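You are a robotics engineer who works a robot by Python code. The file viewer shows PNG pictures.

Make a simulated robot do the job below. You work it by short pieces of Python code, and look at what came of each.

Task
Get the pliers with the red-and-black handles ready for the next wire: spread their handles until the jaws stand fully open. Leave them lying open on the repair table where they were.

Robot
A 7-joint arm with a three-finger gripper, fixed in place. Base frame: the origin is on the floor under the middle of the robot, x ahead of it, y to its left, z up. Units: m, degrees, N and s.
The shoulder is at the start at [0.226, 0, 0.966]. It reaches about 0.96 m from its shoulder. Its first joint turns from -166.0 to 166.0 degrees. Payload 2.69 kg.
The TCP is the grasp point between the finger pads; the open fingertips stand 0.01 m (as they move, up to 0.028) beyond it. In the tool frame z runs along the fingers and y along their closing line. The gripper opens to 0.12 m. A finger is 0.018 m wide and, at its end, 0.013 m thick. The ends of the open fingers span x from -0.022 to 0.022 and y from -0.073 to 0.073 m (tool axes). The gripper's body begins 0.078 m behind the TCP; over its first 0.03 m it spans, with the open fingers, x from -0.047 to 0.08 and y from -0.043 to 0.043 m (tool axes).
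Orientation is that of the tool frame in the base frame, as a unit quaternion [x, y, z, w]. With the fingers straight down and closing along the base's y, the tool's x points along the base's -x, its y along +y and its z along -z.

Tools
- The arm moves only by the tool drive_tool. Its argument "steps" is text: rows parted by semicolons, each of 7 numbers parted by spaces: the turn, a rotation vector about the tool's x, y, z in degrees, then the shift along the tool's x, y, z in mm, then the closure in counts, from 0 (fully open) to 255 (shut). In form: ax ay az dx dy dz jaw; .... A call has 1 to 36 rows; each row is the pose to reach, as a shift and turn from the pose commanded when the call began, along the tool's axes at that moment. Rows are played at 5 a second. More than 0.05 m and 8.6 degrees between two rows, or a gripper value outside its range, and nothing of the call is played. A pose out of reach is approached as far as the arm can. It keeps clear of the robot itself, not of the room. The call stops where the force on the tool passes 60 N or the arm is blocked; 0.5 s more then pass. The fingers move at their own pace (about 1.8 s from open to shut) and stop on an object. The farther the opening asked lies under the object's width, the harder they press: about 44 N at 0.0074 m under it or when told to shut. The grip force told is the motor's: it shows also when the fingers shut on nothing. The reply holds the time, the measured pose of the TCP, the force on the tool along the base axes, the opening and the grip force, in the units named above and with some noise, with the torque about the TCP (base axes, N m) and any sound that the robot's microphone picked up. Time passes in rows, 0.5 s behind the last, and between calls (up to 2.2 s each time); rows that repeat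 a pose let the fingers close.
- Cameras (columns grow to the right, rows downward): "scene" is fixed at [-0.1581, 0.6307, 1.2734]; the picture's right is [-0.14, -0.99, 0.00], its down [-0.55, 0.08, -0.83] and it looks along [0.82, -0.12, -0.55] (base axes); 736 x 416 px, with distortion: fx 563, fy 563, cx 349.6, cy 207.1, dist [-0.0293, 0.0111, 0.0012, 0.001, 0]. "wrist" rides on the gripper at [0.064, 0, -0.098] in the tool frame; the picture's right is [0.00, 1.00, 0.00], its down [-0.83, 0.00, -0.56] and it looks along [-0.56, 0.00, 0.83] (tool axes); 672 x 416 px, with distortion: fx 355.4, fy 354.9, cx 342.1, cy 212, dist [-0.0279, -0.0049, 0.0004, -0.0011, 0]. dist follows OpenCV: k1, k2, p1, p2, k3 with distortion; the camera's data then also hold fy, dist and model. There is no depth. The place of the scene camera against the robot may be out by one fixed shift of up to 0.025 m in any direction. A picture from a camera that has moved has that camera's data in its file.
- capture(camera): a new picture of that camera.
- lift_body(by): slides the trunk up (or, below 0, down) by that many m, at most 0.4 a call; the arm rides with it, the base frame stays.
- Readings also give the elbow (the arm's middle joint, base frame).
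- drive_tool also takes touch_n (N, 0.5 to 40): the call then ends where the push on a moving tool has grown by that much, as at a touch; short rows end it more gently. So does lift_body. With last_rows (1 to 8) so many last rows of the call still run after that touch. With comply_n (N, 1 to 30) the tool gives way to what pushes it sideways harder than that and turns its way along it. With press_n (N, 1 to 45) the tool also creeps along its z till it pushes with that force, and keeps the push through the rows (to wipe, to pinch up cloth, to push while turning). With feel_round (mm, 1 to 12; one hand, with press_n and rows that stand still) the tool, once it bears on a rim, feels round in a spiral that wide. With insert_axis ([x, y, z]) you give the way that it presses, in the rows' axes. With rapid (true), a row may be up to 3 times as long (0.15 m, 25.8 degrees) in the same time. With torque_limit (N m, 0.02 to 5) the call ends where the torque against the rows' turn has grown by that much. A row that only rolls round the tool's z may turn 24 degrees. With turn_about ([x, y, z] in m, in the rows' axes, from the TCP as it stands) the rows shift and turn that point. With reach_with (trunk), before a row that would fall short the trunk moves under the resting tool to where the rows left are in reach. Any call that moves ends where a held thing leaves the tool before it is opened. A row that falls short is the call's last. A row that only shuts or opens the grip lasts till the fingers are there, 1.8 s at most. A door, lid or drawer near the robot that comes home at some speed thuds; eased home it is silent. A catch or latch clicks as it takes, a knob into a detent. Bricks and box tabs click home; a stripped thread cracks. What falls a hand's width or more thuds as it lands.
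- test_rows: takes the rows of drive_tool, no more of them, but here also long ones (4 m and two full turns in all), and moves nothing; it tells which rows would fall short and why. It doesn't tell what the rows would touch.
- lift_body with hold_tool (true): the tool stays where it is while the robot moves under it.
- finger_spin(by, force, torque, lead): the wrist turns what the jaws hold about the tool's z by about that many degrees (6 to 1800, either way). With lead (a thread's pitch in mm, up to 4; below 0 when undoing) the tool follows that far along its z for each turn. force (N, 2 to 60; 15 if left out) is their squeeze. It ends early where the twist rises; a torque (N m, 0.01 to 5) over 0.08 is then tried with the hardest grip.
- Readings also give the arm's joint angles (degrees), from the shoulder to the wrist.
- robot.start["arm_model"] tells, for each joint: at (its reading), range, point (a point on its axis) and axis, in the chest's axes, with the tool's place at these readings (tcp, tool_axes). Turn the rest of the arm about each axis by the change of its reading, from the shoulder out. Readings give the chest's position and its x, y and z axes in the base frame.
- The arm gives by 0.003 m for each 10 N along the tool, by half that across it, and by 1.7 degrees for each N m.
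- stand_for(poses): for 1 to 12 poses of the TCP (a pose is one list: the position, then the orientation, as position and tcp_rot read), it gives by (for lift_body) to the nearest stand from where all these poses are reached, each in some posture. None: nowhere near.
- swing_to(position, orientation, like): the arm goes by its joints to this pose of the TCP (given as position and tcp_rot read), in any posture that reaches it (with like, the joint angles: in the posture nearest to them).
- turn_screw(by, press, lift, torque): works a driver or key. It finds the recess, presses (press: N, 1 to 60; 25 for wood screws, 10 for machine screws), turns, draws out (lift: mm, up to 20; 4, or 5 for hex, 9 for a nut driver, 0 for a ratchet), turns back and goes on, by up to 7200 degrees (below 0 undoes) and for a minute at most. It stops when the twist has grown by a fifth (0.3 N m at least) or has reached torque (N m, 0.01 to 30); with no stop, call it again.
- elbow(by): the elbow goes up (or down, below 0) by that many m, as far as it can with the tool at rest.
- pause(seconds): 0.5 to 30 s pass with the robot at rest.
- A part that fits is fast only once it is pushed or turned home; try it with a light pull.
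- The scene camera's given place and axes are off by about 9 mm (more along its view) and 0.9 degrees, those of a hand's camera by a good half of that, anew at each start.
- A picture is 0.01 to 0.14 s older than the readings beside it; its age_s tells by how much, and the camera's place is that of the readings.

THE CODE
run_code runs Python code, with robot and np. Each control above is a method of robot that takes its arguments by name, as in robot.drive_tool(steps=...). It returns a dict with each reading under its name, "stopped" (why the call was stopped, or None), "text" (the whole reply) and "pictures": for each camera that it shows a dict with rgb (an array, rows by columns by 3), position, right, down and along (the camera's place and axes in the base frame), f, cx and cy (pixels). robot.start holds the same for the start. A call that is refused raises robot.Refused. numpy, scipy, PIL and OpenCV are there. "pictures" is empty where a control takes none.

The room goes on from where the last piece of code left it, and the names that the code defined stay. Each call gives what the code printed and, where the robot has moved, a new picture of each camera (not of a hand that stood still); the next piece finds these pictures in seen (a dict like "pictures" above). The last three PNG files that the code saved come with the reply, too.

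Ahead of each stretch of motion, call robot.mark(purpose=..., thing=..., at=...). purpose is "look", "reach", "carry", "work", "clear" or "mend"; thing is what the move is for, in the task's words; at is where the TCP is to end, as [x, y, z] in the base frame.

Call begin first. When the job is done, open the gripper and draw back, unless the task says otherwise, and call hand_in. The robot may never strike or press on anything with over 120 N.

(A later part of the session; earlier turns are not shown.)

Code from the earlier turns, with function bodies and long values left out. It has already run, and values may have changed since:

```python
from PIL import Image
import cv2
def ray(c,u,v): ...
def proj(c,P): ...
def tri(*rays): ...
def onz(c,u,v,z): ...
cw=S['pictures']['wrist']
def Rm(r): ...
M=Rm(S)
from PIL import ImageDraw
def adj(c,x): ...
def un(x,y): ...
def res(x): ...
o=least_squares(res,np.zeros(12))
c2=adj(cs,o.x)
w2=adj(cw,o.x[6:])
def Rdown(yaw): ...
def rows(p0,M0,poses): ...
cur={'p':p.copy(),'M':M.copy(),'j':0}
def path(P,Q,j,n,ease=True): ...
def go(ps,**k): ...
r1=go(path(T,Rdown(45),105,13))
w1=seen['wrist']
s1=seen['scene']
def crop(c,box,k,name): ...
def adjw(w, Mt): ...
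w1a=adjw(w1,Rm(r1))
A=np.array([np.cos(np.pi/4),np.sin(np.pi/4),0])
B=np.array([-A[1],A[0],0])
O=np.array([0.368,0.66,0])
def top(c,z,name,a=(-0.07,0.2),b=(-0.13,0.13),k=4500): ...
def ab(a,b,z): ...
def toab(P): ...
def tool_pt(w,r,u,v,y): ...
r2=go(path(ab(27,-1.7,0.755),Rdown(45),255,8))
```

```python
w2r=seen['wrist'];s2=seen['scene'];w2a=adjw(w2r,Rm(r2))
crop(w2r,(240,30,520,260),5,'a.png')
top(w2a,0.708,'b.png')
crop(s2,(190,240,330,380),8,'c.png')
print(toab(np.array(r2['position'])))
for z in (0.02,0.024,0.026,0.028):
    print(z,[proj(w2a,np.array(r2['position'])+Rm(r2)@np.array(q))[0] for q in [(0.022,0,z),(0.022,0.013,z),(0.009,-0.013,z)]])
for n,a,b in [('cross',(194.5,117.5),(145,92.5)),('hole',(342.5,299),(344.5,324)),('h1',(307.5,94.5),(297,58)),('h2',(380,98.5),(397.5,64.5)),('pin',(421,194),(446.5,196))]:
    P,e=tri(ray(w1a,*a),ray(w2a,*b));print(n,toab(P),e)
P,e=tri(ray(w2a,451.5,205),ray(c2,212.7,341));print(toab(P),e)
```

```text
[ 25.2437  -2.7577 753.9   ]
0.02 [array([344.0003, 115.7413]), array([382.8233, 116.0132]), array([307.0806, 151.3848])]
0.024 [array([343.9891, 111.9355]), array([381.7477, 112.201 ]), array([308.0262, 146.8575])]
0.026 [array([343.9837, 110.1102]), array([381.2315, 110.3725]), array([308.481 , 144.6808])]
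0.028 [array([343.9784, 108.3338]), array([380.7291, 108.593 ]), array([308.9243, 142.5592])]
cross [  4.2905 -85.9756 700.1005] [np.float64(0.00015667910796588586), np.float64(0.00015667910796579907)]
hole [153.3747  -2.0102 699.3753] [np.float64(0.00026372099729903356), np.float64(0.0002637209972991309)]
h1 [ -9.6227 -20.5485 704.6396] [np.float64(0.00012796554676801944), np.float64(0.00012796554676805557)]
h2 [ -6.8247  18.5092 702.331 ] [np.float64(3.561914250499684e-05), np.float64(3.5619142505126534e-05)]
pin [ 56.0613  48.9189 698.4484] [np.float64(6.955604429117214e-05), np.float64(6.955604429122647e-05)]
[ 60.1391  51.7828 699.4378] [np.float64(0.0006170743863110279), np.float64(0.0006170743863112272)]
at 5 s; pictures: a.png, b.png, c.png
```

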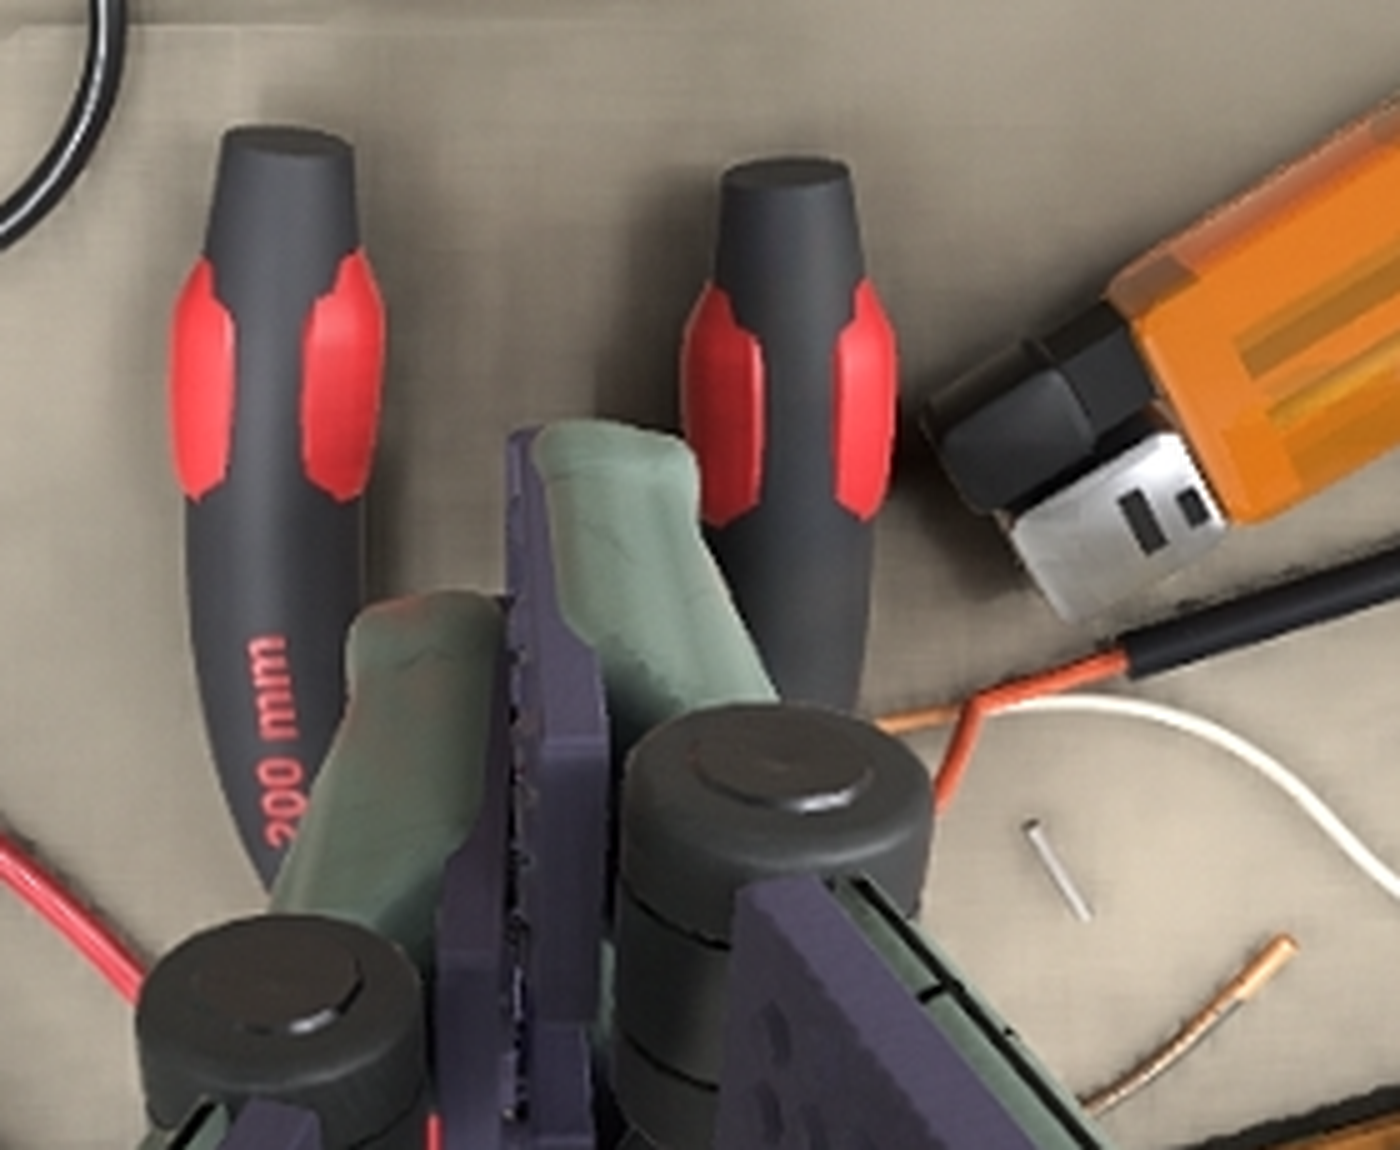

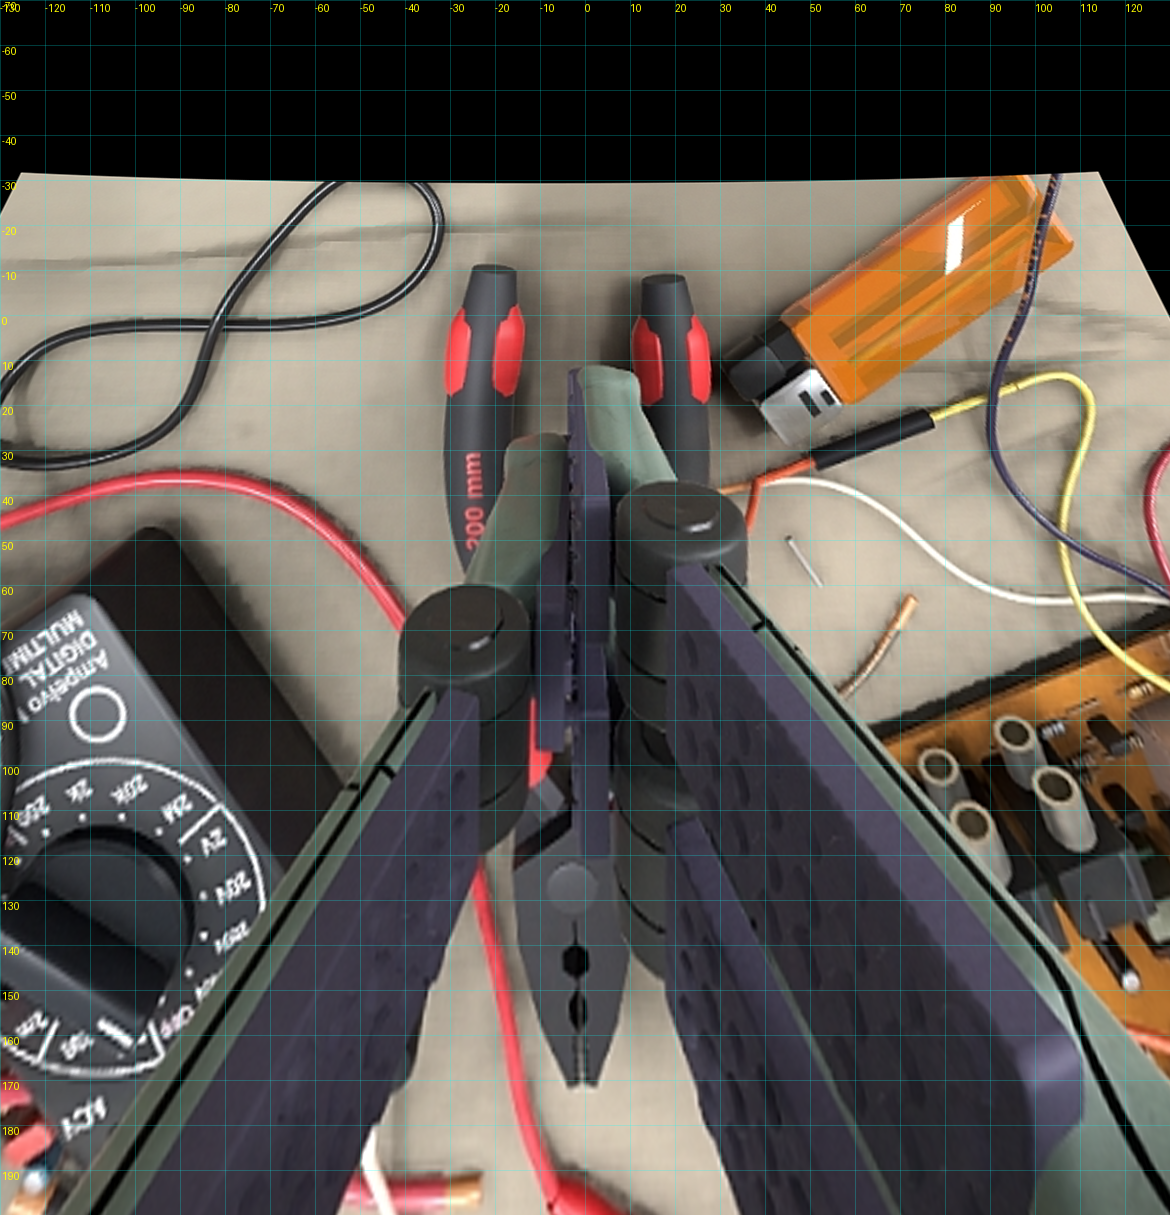

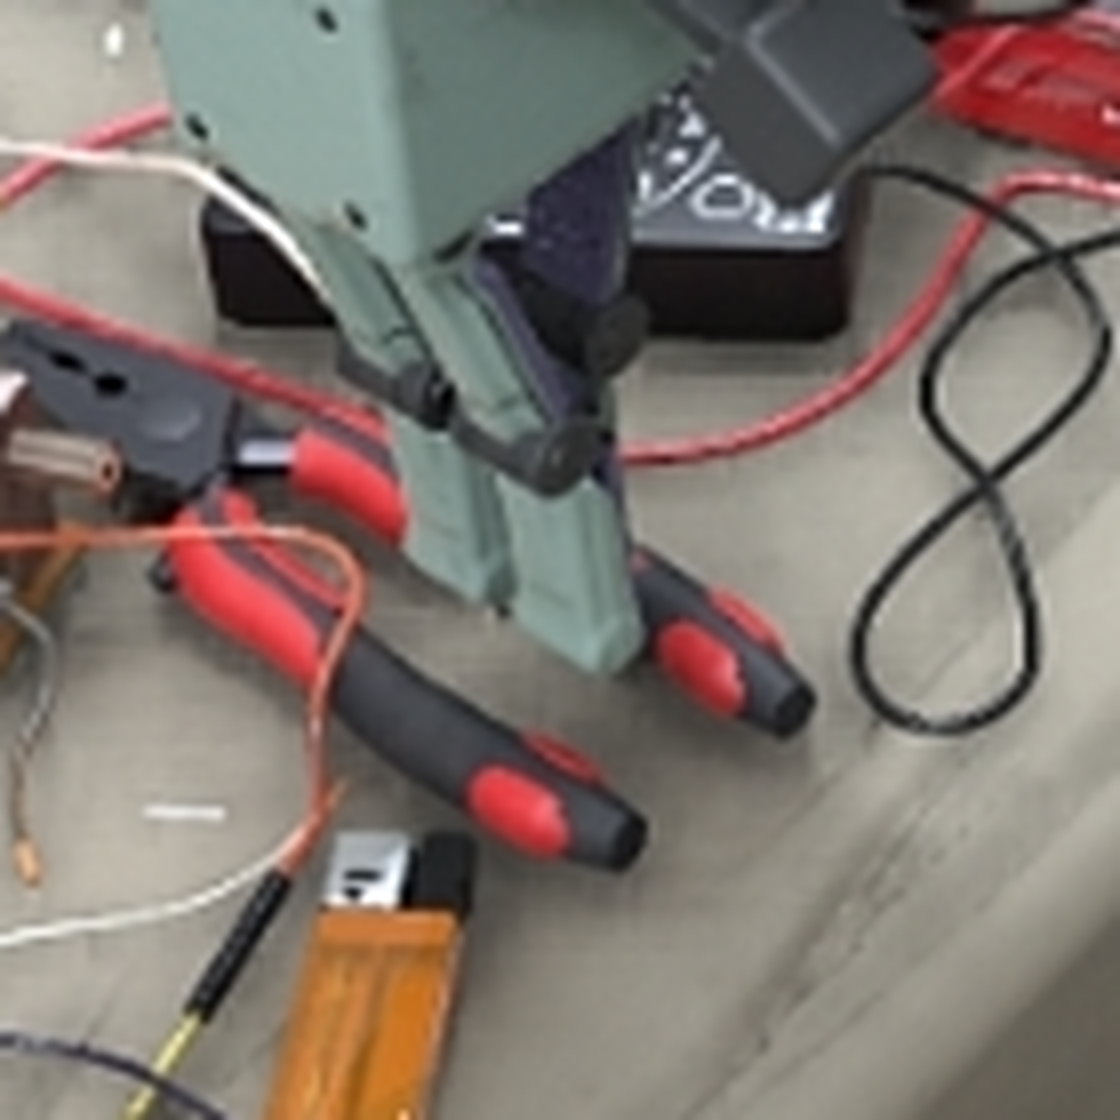

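```python
T=ab(28,-1.7,0.7215)
robot.mark(purpose='reach',thing='gap between the handles of the pliers',at=[float(v) for v in T])
r3=go(path(T,Rdown(45),255,9),touch_n=8)
print(toab(np.array(r3['position'])))
```

```text
clock: 7.7
position: [0.3884, 0.6767, 0.726]
tcp_rot: [-0.381, 0.925, 0.001, 0.001]
contact_force: [-0.1, 0.4, 1.0]
wrist_torque: [0.01, 0.02, 0.0]
width: 0.0
finger_force: 35.8
joint angles: [-55.1, 89.3, -89.0, 42.9, 88.7, -90.1, 53.2]
elbow: [0.4049, 0.3125, 0.9607]
joints allow a turn about the tool's z of: [120.0, -220.0]
trunk travel left (down, up): [-0.542, 0.071]
chest position: [0.1258, -0.0008, 0.9642]
chest axes: [[1.0, 0.0, 0.0], [0.0, 1.0, 0.0], [0.0, 0.0, 1.0]]
stopped in row 9: the force on the tool changed by as much as was asked; the commanded pose now lies on the row's line, as far along as the tool got
[ 26.2337  -2.6163 726.    ]
at 8 s; pictures: scene, wrist
```

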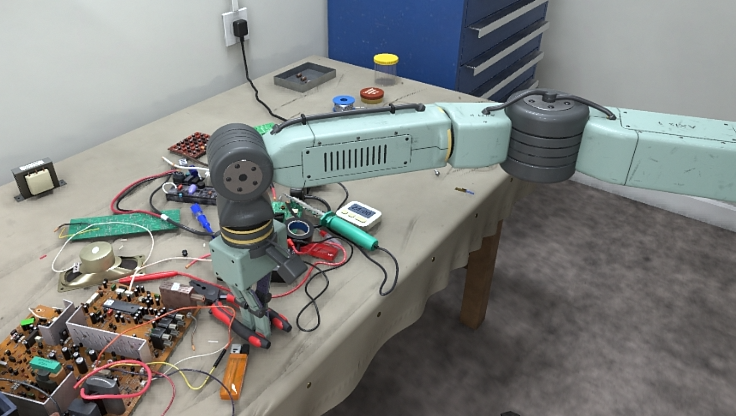

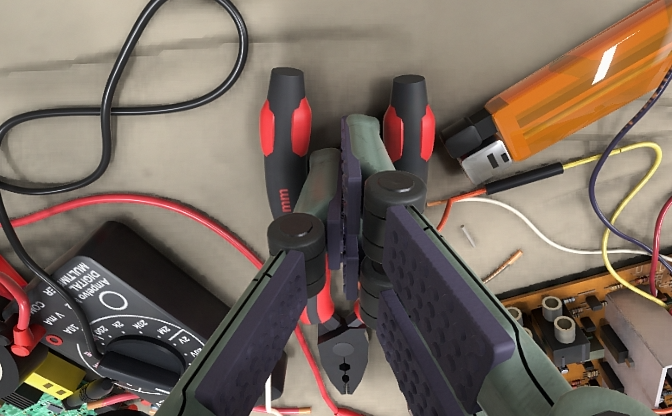

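```python
w3=adjw(seen['wrist'],Rm(r3));s3=seen['scene']
crop(w3,(230,40,510,270),5,'a.png')
top(w3,0.708,'b.png')
im=crop(s3,(200,270,310,370),10,'c.png')
d=ImageDraw.Draw(im)
for z in (0.02,0.028):
  for q in [(0.022,0.013,z),(-0.022,0.013,z),(0.022,0,z)]:
    u,v=proj(c2,np.array(r3['position'])+Rm(r3)@np.array(q))[0];x,y=(u+.5-200)*10,(v+.5-270)*10
    d.ellipse((x-3,y-3,x+3,y+3),fill='yellow' if z==0.02 else 'cyan')
im.save('c.png')
for n,a,b,c in [('cross',(194.5,117.5),(145,92.5),(106,110)),('h1',(307.5,94.5),(297,58),(287.5,71)),('h2',(380,98.5),(397.5,64.5),(408.5,78.5)),('pin',(421,194),(446,195),(462,226.5))]:
    P,e=tri(ray(w1a,*a),ray(w2a,*b),ray(w3,*c));print(n,toab(P),e)
```

```text
cross [  3.7237 -85.5675 700.9521] [np.float64(0.00014600965923870383), np.float64(0.0004596692842913528), np.float64(0.000592566155517986)]
h1 [ -9.4098 -20.5576 702.7168] [np.float64(0.0002851147526121228), np.float64(0.0003812024756508448), np.float64(0.0005967569741026964)]
h2 [ -8.237   18.0903 707.3107] [np.float64(4.834231332279935e-05), np.float64(0.00052998014500358), np.float64(0.0005557541835968299)]
pin [ 53.6515  48.0415 701.7154] [np.float64(0.00031321934197553686), np.float64(0.0005420383086408953), np.float64(0.0005895837927933384)]
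at 8 s; pictures: a.png, b.png, c.png
```

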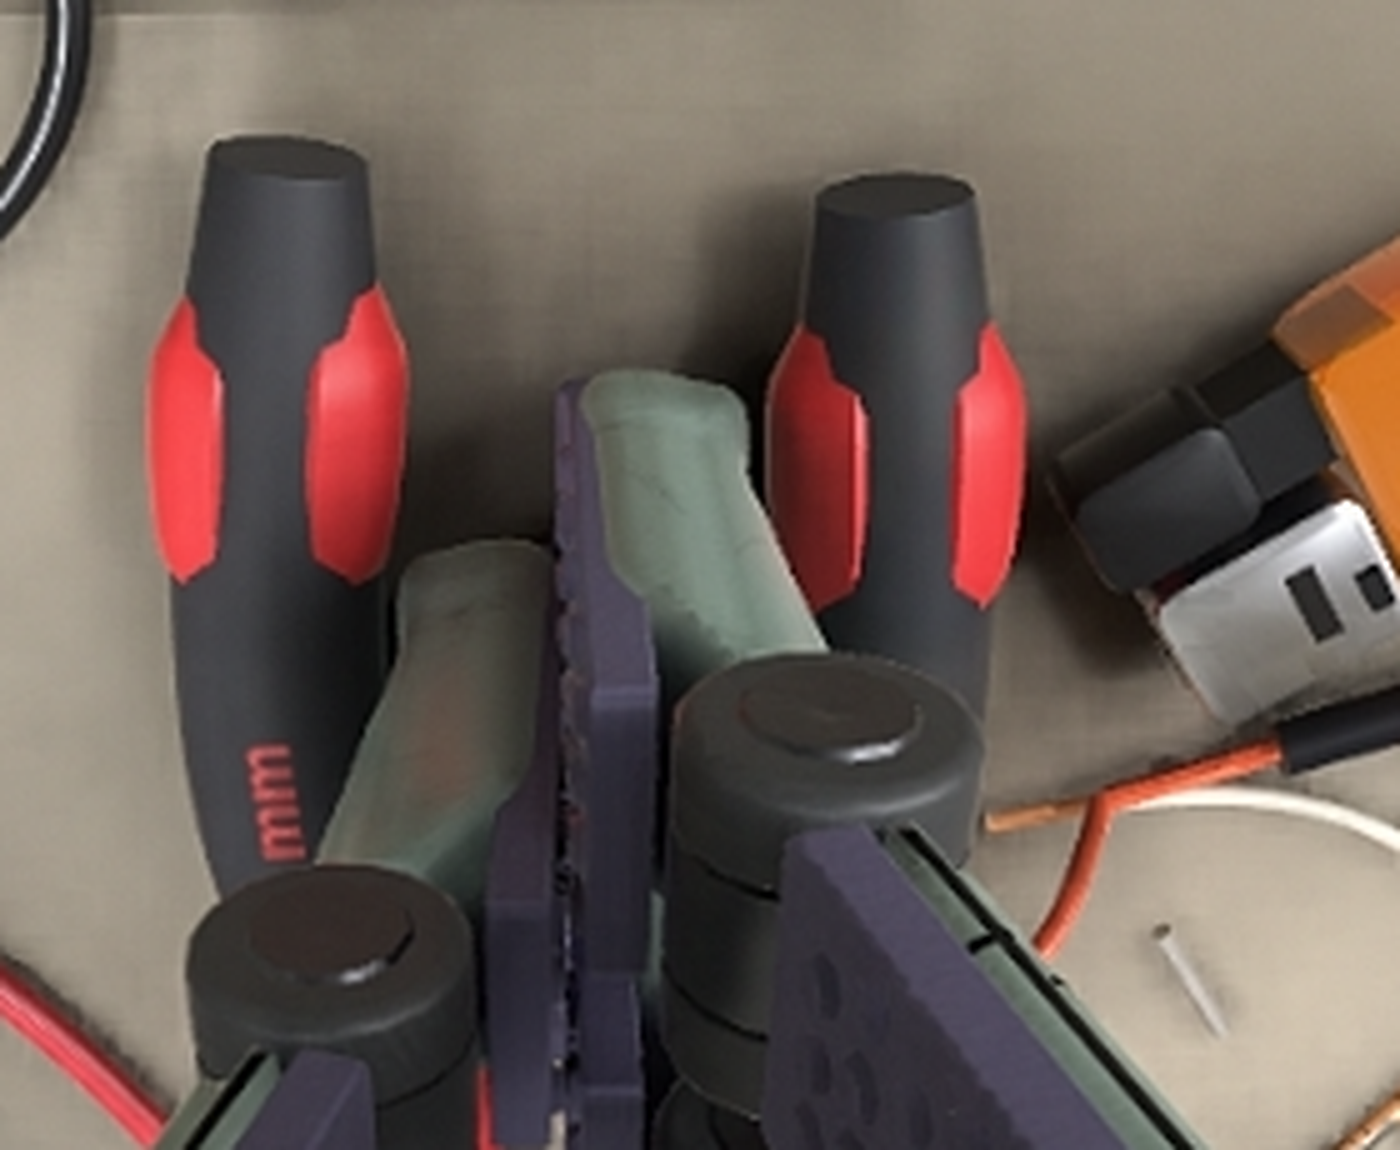

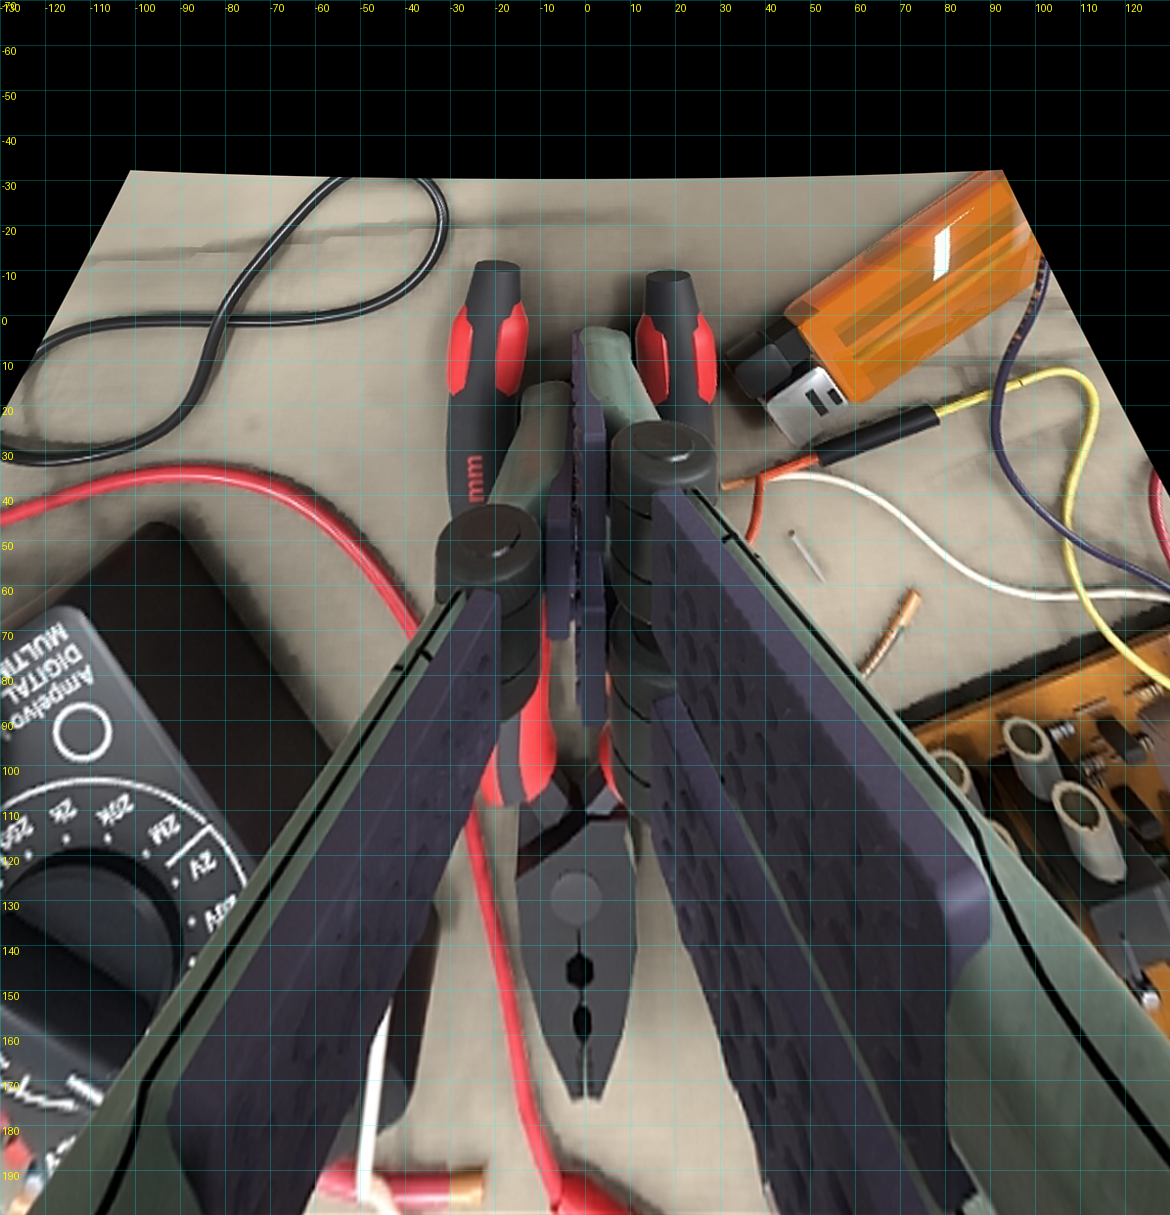

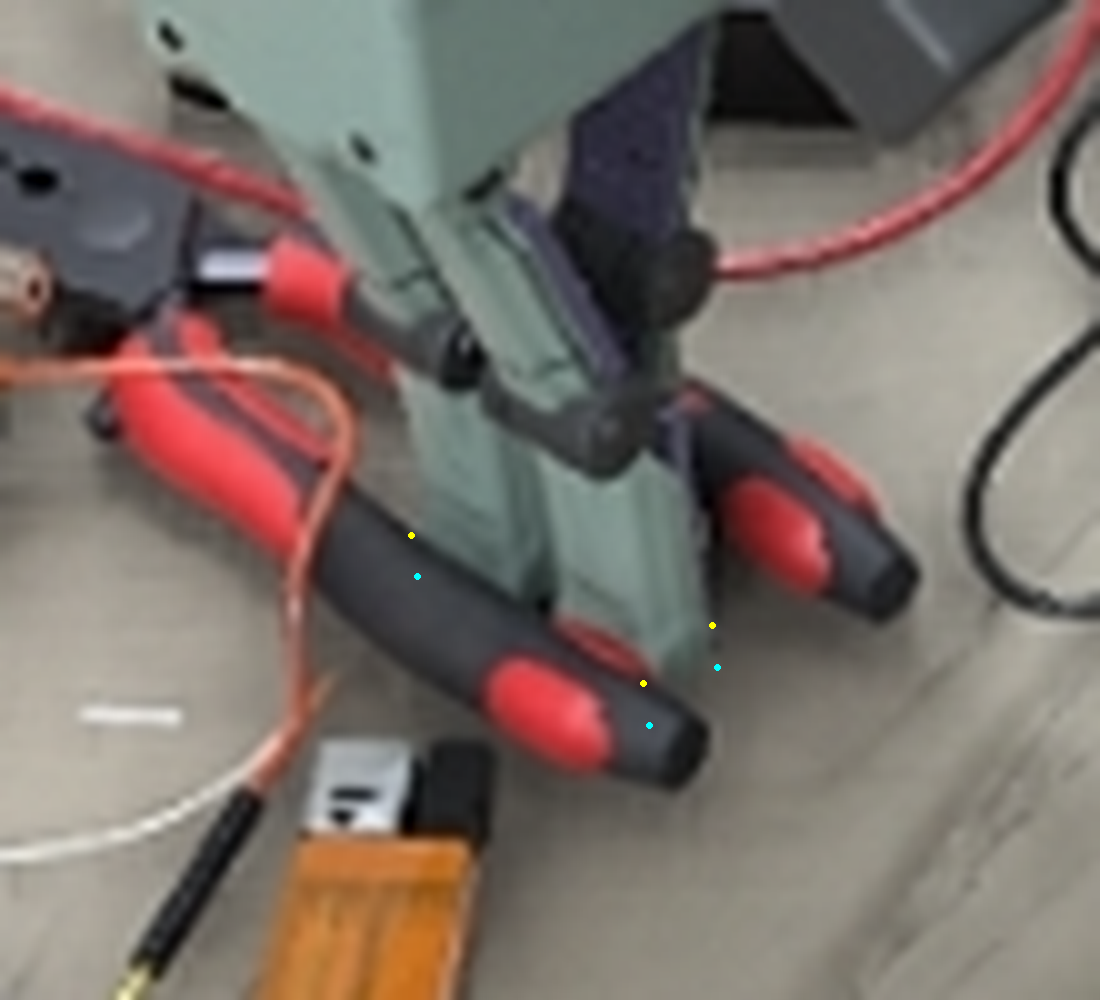

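```python
from scipy.optimize import brentq
cur.update(p=ab(27.9,-1.7,0.726),M=Rdown(45),j=255)
def tipz(w):return 0.028-(0.043-np.sqrt(0.043**2-(w/2000-0.025)**2))
def ys(t):return (13+73*np.sin(t)+1.0*min(1,t/0.25))/np.cos(t),(13+86*np.sin(t))/np.cos(t)
def spread(j,tip=0.7025):
    w=(255-j)*120/255
    t=brentq(lambda t:sum(ys(t))-26-w,-0.01,1)
    yr,yl=ys(t);off=(yr-yl)/2
    a=122.7-94.8*np.cos(t)-off*np.sin(t);b=-1.7-94.8*np.sin(t)+off*np.cos(t)
    return ab(a,b,max(0.726,tip+tipz(w))),Rdown(45+np.degrees(t)),j
ps=[spread(j) for j in range(247,206,-8)]
for q in ps:print(toab(q[0]),q[2])
robot.mark(purpose='work',thing='handles of the pliers',at=[float(v) for v in ps[-1][0]])
r4=go(ps)
w4=adjw(r4['pictures']['wrist'],Rm(r4)) if 'wrist' in r4['pictures'] else None
if w4: top(w4,0.708,'b.png')
```

```text
[ 27.9276  -3.9886 726.    ] 247
[ 28.0098  -6.2653 726.    ] 239
[ 28.1456  -8.5264 726.    ] 231
[ 28.3339 -10.7688 726.7909] 223
[ 28.5732 -12.9892 727.575 ] 215
[ 28.8619 -15.1847 728.2572] 207
clock: 9.1
position: [0.3998, 0.6684, 0.7276]
tcp_rot: [-0.444, 0.896, 0.002, 0.0]
contact_force: [-2.2, 0.9, 2.5]
wrist_torque: [0.01, 0.06, -0.01]
width: 0.023
finger_force: 0.1
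joint angles: [-52.2, 89.2, -88.4, 46.5, 88.3, -90.4, 46.0]
elbow: [0.4161, 0.3062, 0.9651]
joints allow a turn about the tool's z of: [120.0, -210.0]
trunk travel left (down, up): [-0.542, 0.071]
chest position: [0.1257, -0.0009, 0.9642]
chest axes: [[1.0, 0.0001, 0.0002], [-0.0001, 1.0, 0.0002], [-0.0002, -0.0002, 1.0]]
at 9 s; pictures: scene, wrist
```

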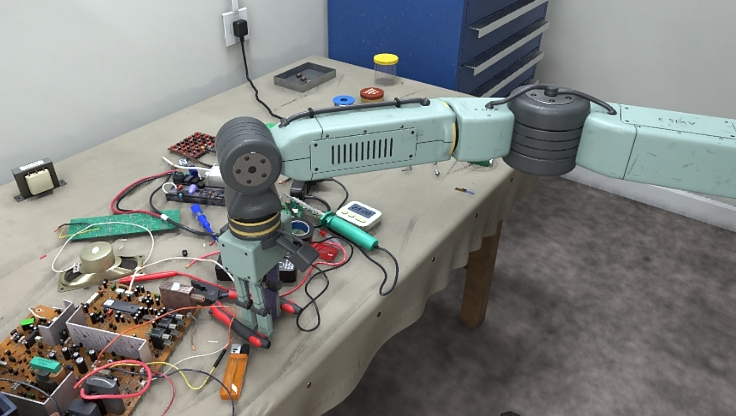

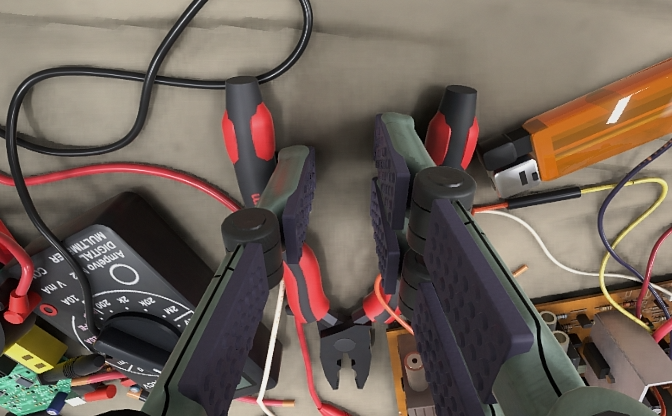

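```python
w4=adjw(seen['wrist'],Rm(r4));s4=seen['scene']
top(w4,0.708,'b.png');crop(s4,(170,240,340,380),7,'c.png')
```

```text
at 9 s; pictures: b.png, c.png
```

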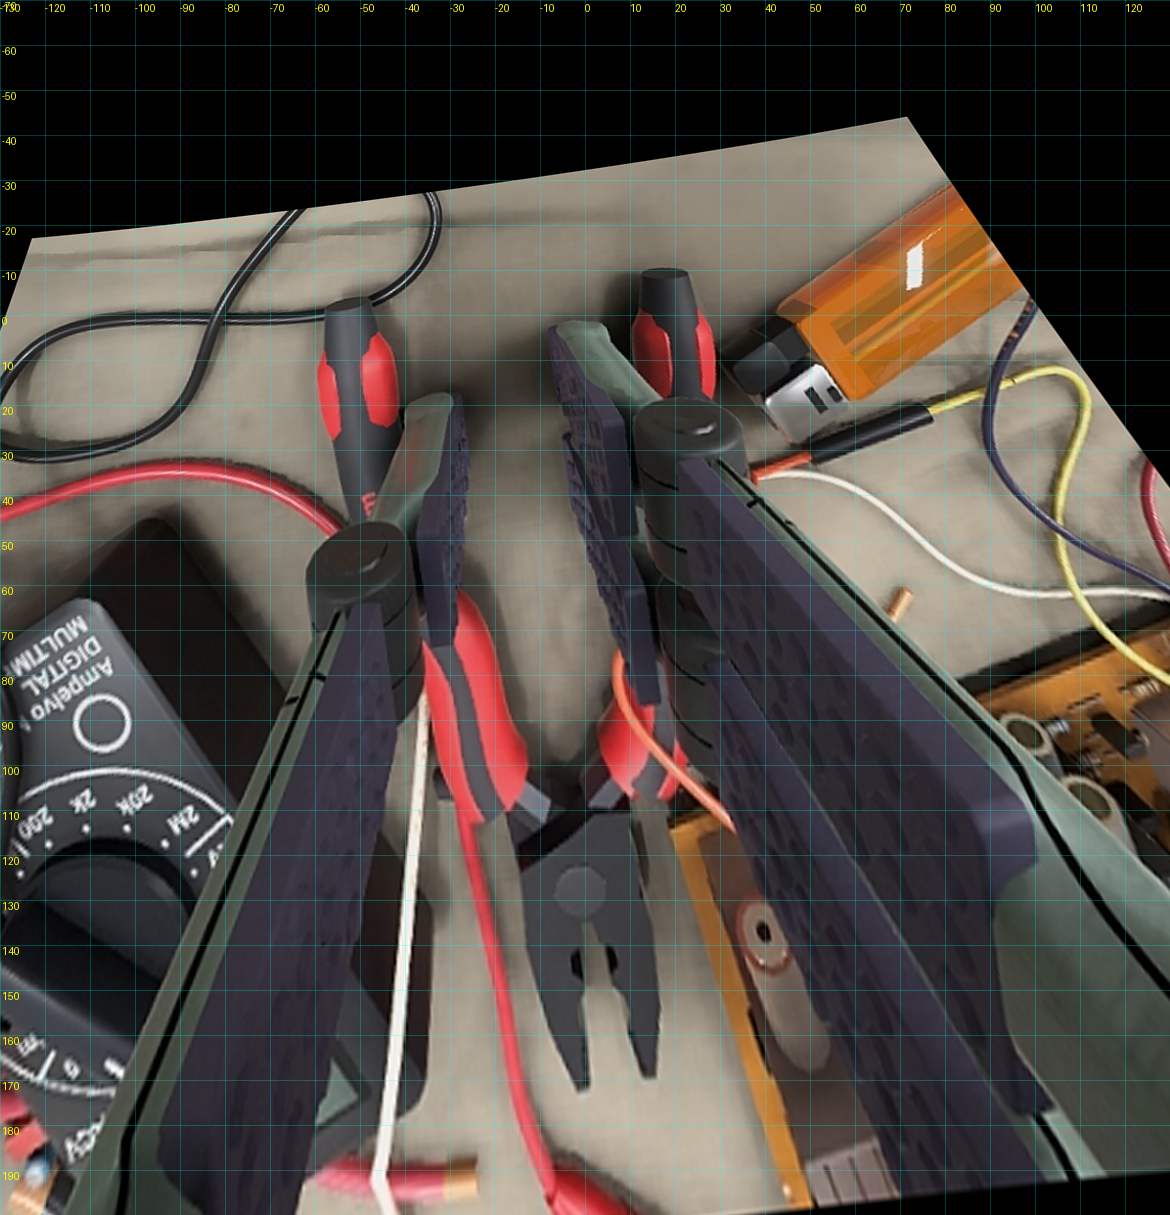

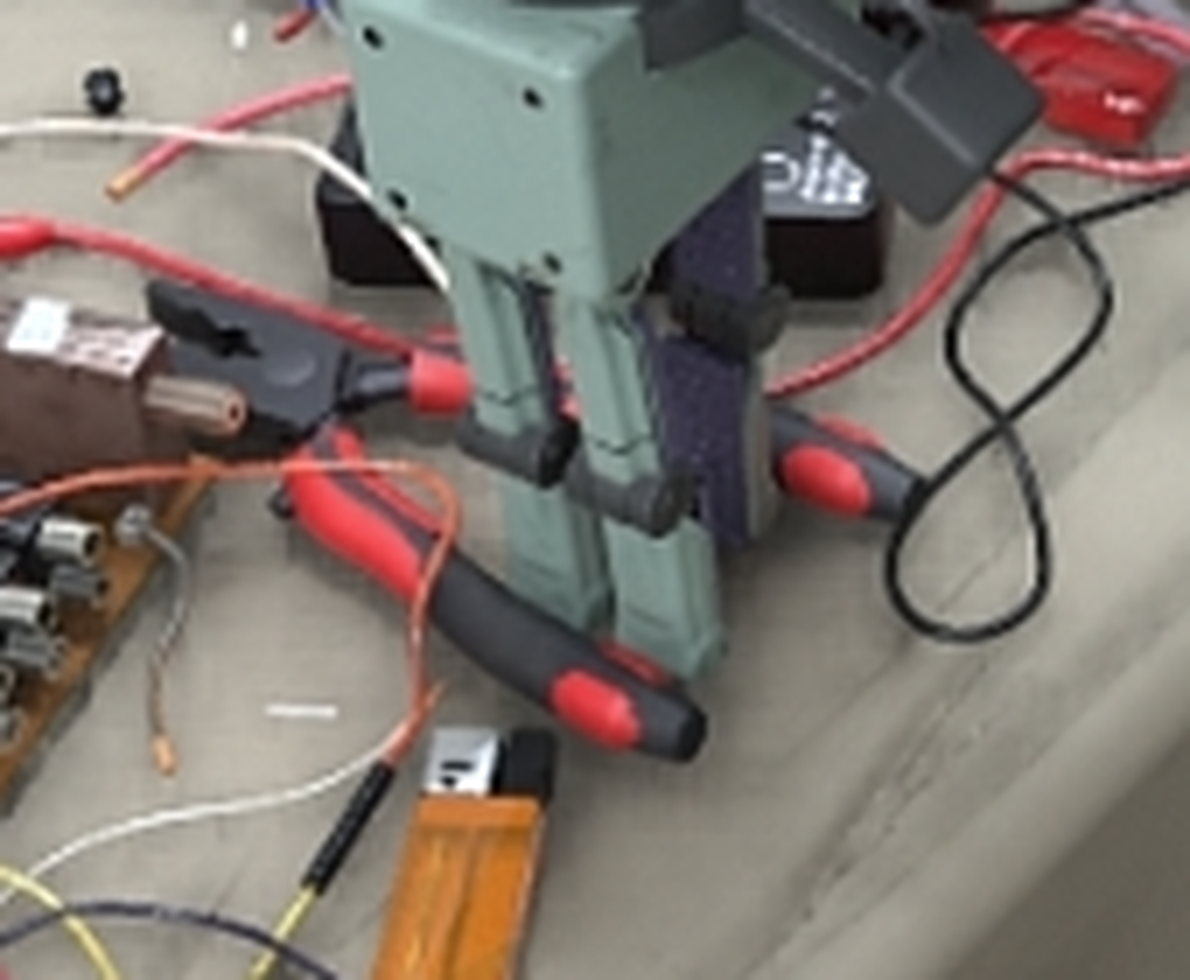

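```python
ps=[spread(j) for j in range(199,166,-8)]
robot.mark(purpose='work',thing='handles of the pliers',at=[float(v) for v in ps[-1][0]])
r5=go(ps);print('asked',(255-167)*120/255)
```

```text
clock: 10.4
position: [0.4085, 0.6613, 0.7295]
tcp_rot: [-0.49, 0.871, 0.001, -0.001]
contact_force: [-0.6, -0.6, 0.0]
wrist_torque: [0.0, 0.0, -0.03]
width: 0.0414
finger_force: 0.0
joint angles: [-50.4, 89.1, -88.0, 48.2, 88.1, -90.9, 39.8]
elbow: [0.4273, 0.2974, 0.9625]
joints allow a turn about the tool's z of: [130.0, -210.0]
trunk travel left (down, up): [-0.542, 0.071]
chest position: [0.1258, -0.0008, 0.9642]
chest axes: [[1.0, 0.0, 0.0], [0.0, 1.0, 0.0], [0.0, 0.0, 1.0]]
asked 41.411764705882355
at 10 s; pictures: scene, wrist
```

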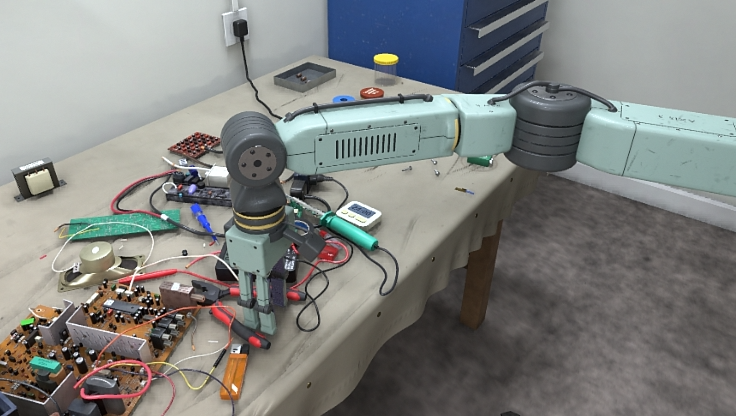

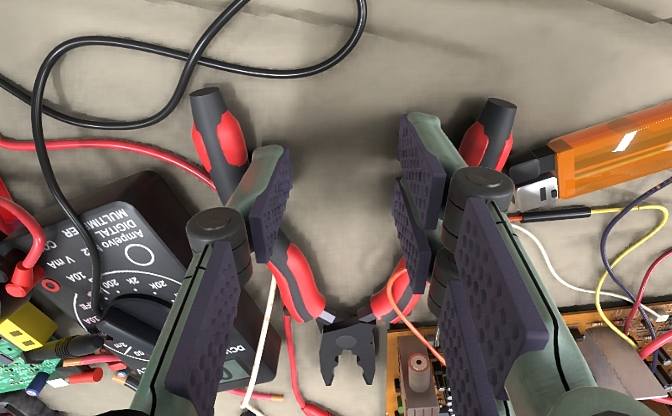

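```python
w5=adjw(seen['wrist'],Rm(r5));s5=seen['scene']
top(w5,0.708,'b.png');top(w5,0.699,'a.png');crop(s5,(170,240,340,380),7,'c.png')
```

```text
at 10 s; pictures: b.png, a.png, c.png
```

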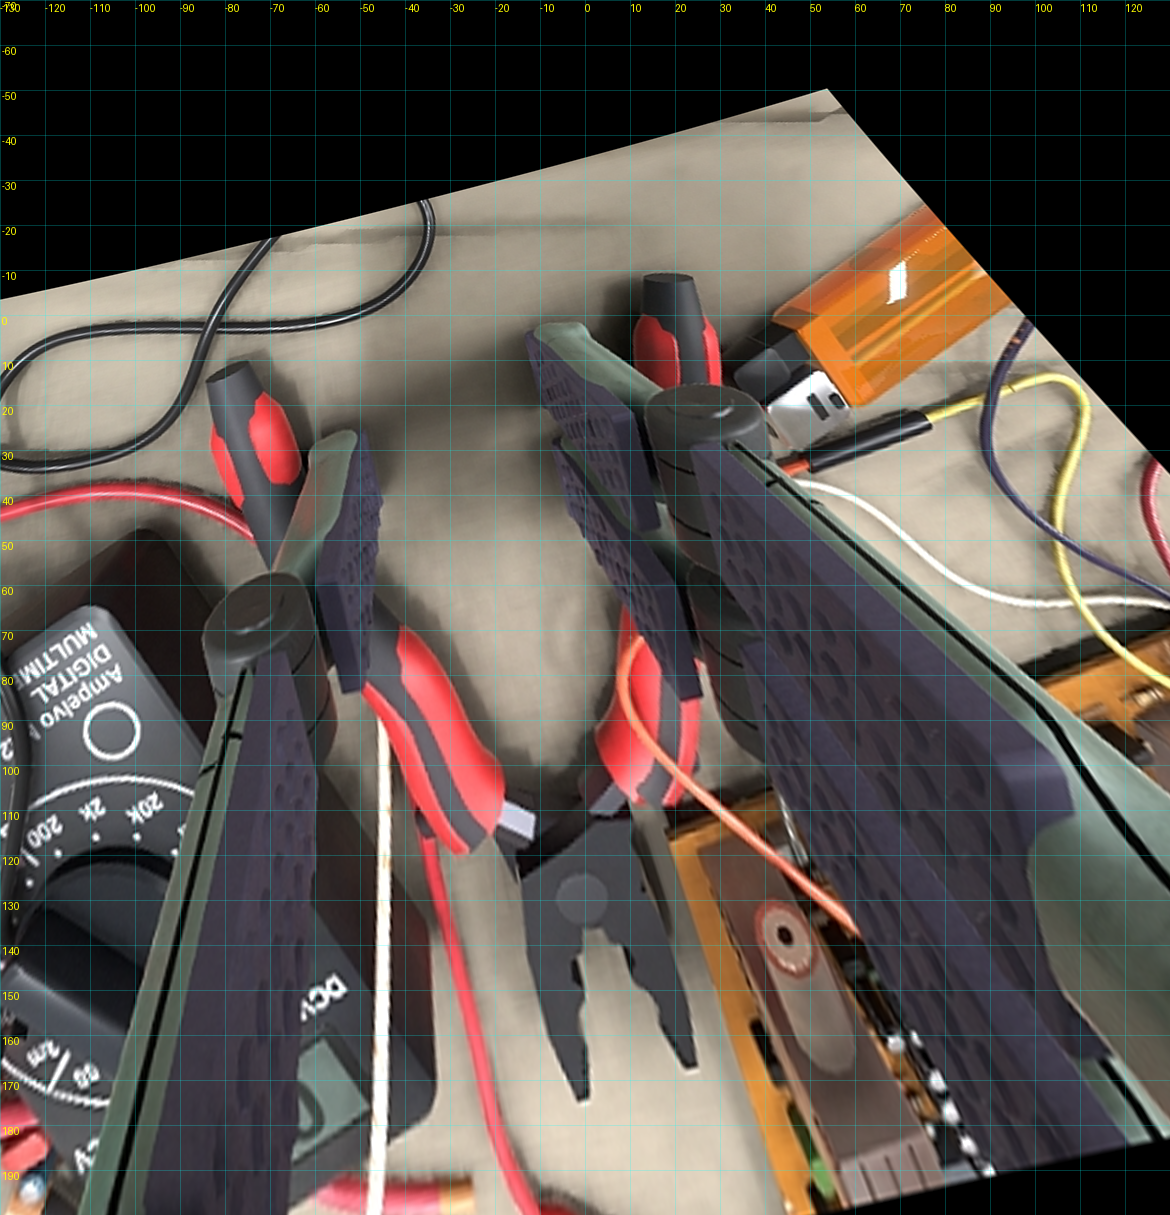

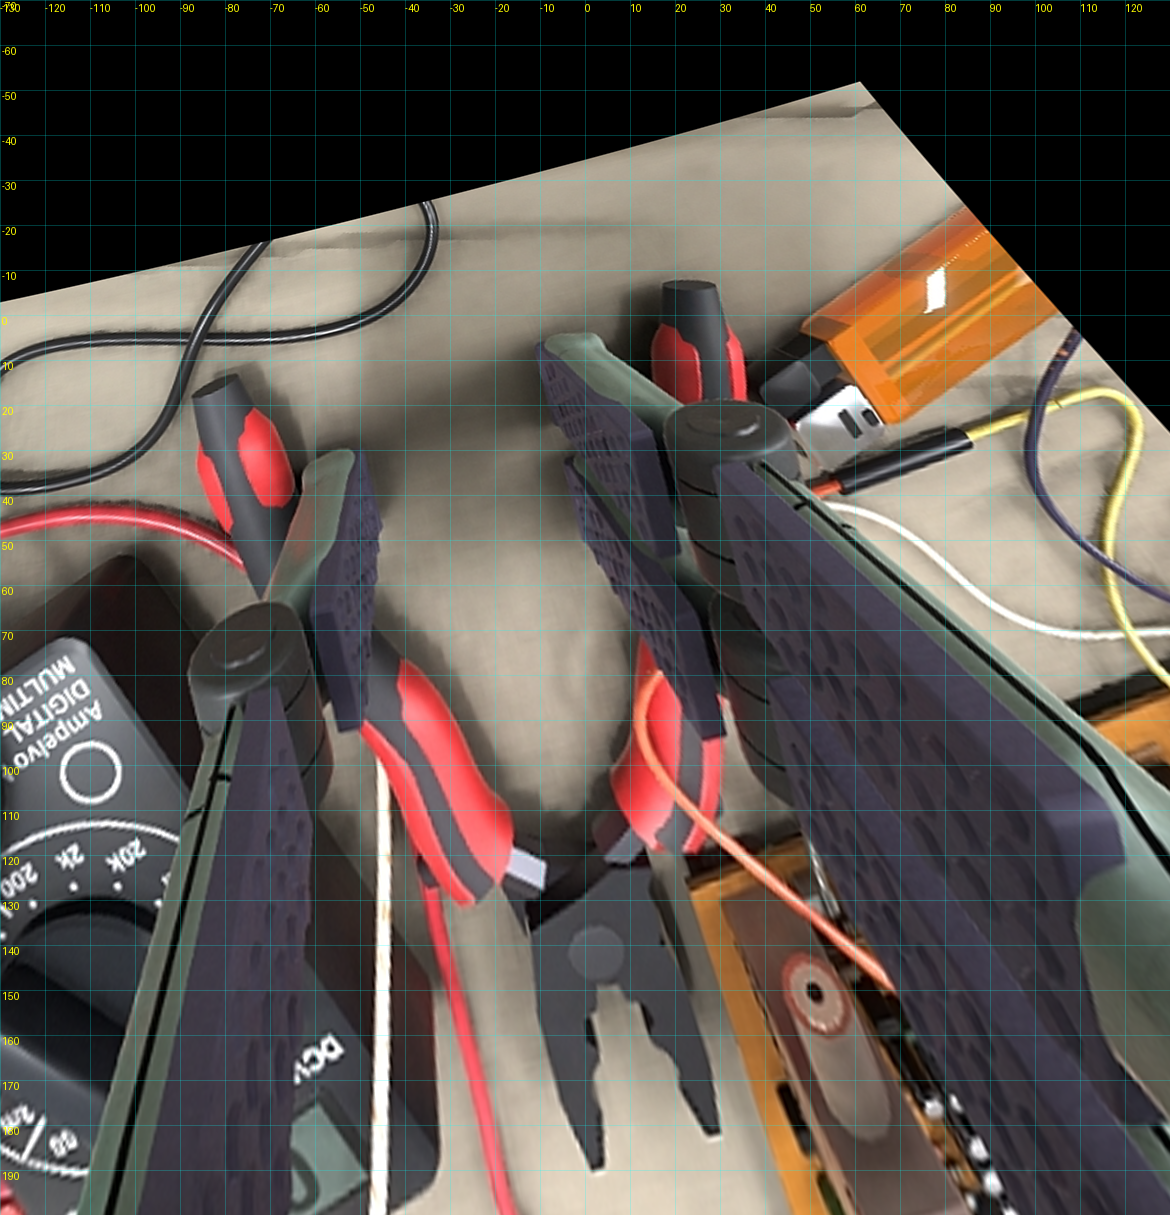

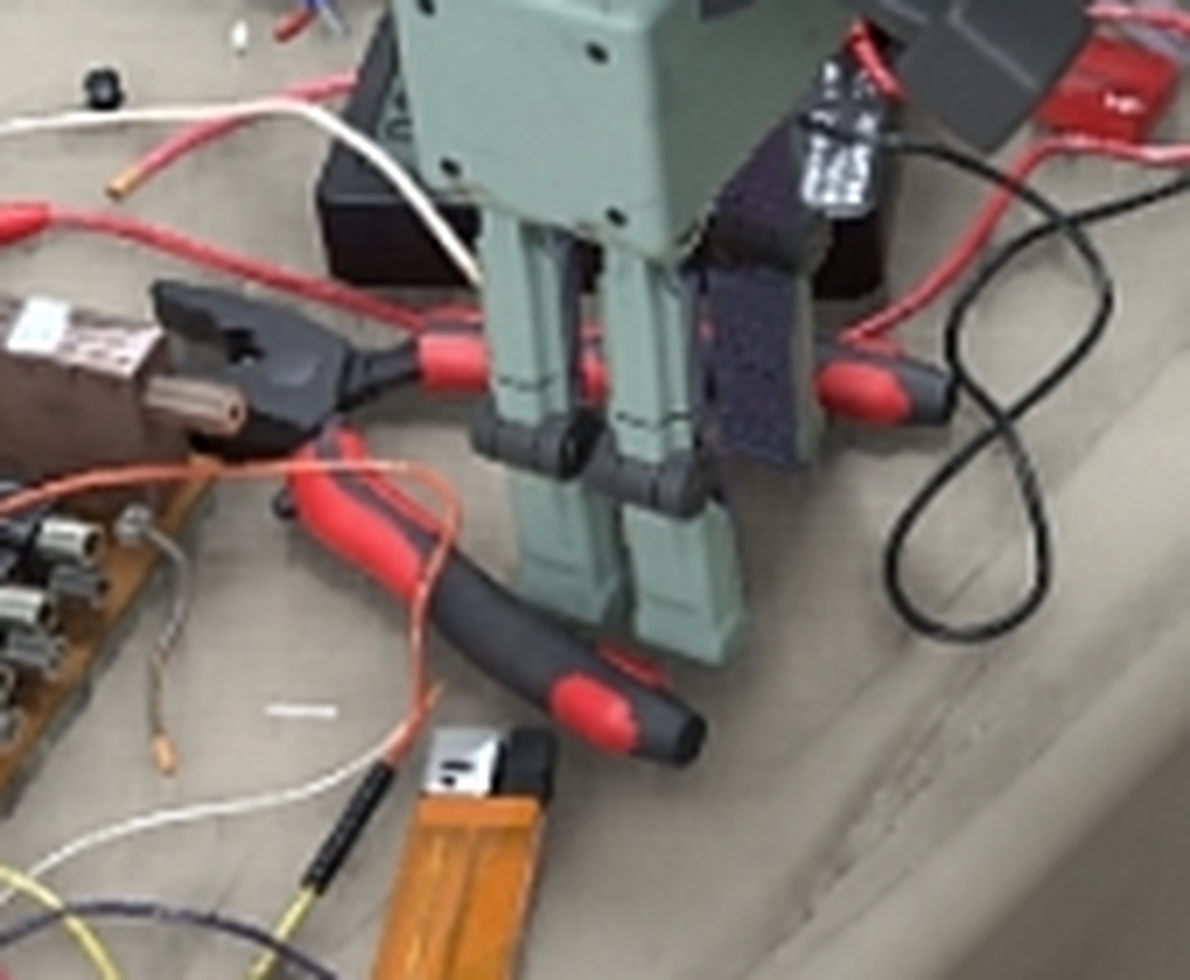

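```python
ps=[]
for i,j in enumerate((159,151,143)):
    P,Q,_=spread(j);ps.append((P+Q[:,1]*0.0006*(i+1),Q,j))
robot.mark(purpose='work',thing='handles of the pliers',at=[float(v) for v in ps[-1][0]])
r6=go(ps);print('asked',(255-143)*120/255)
```

```text
clock: 11.5
position: [0.4122, 0.6589, 0.7293]
tcp_rot: [-0.519, 0.855, 0.002, 0.0]
contact_force: [-1.0, 0.7, 0.3]
wrist_torque: [0.03, 0.03, -0.02]
width: 0.0525
finger_force: 0.0
joint angles: [-49.8, 89.0, -87.8, 48.7, 87.9, -90.9, 36.0]
elbow: [0.4321, 0.2968, 0.9619]
joints allow a turn about the tool's z of: [130.0, -200.0]
trunk travel left (down, up): [-0.542, 0.071]
chest position: [0.1257, -0.0008, 0.9642]
chest axes: [[1.0, 0.0, 0.0001], [0.0, 1.0, 0.0], [-0.0001, 0.0, 1.0]]
asked 52.705882352941174
at 11 s; pictures: scene, wrist
```

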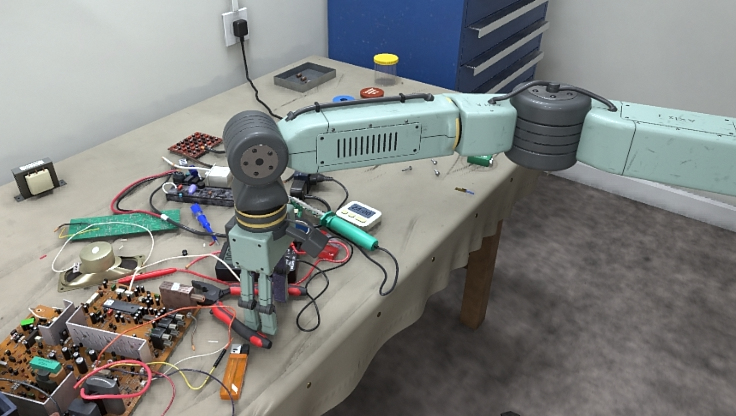

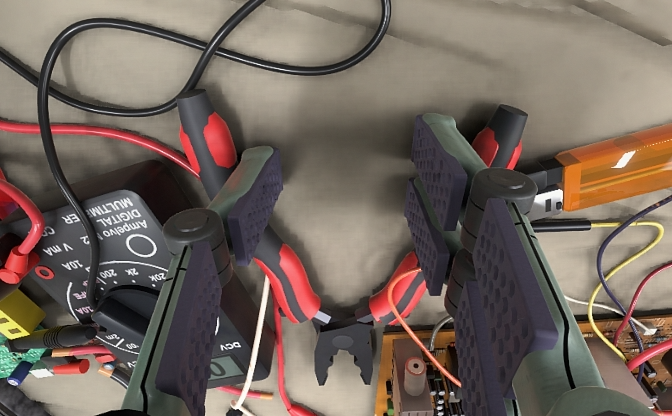

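```python
w6=adjw(seen['wrist'],Rm(r6));s6=seen['scene']
top(w6,0.708,'b.png');crop(w6,(270,270,430,410),7,'a.png');crop(s6,(170,240,340,380),7,'c.png')
print(toab(np.array(r5['position'])),toab(np.array(r6['position'])),toab(cur['p']))
```

```text
[ 29.5571 -27.7186 729.5   ] [ 30.4763 -32.0319 729.3   ] [ 32.2485 -30.0838 730.4787]
at 11 s; pictures: b.png, a.png, c.png
```

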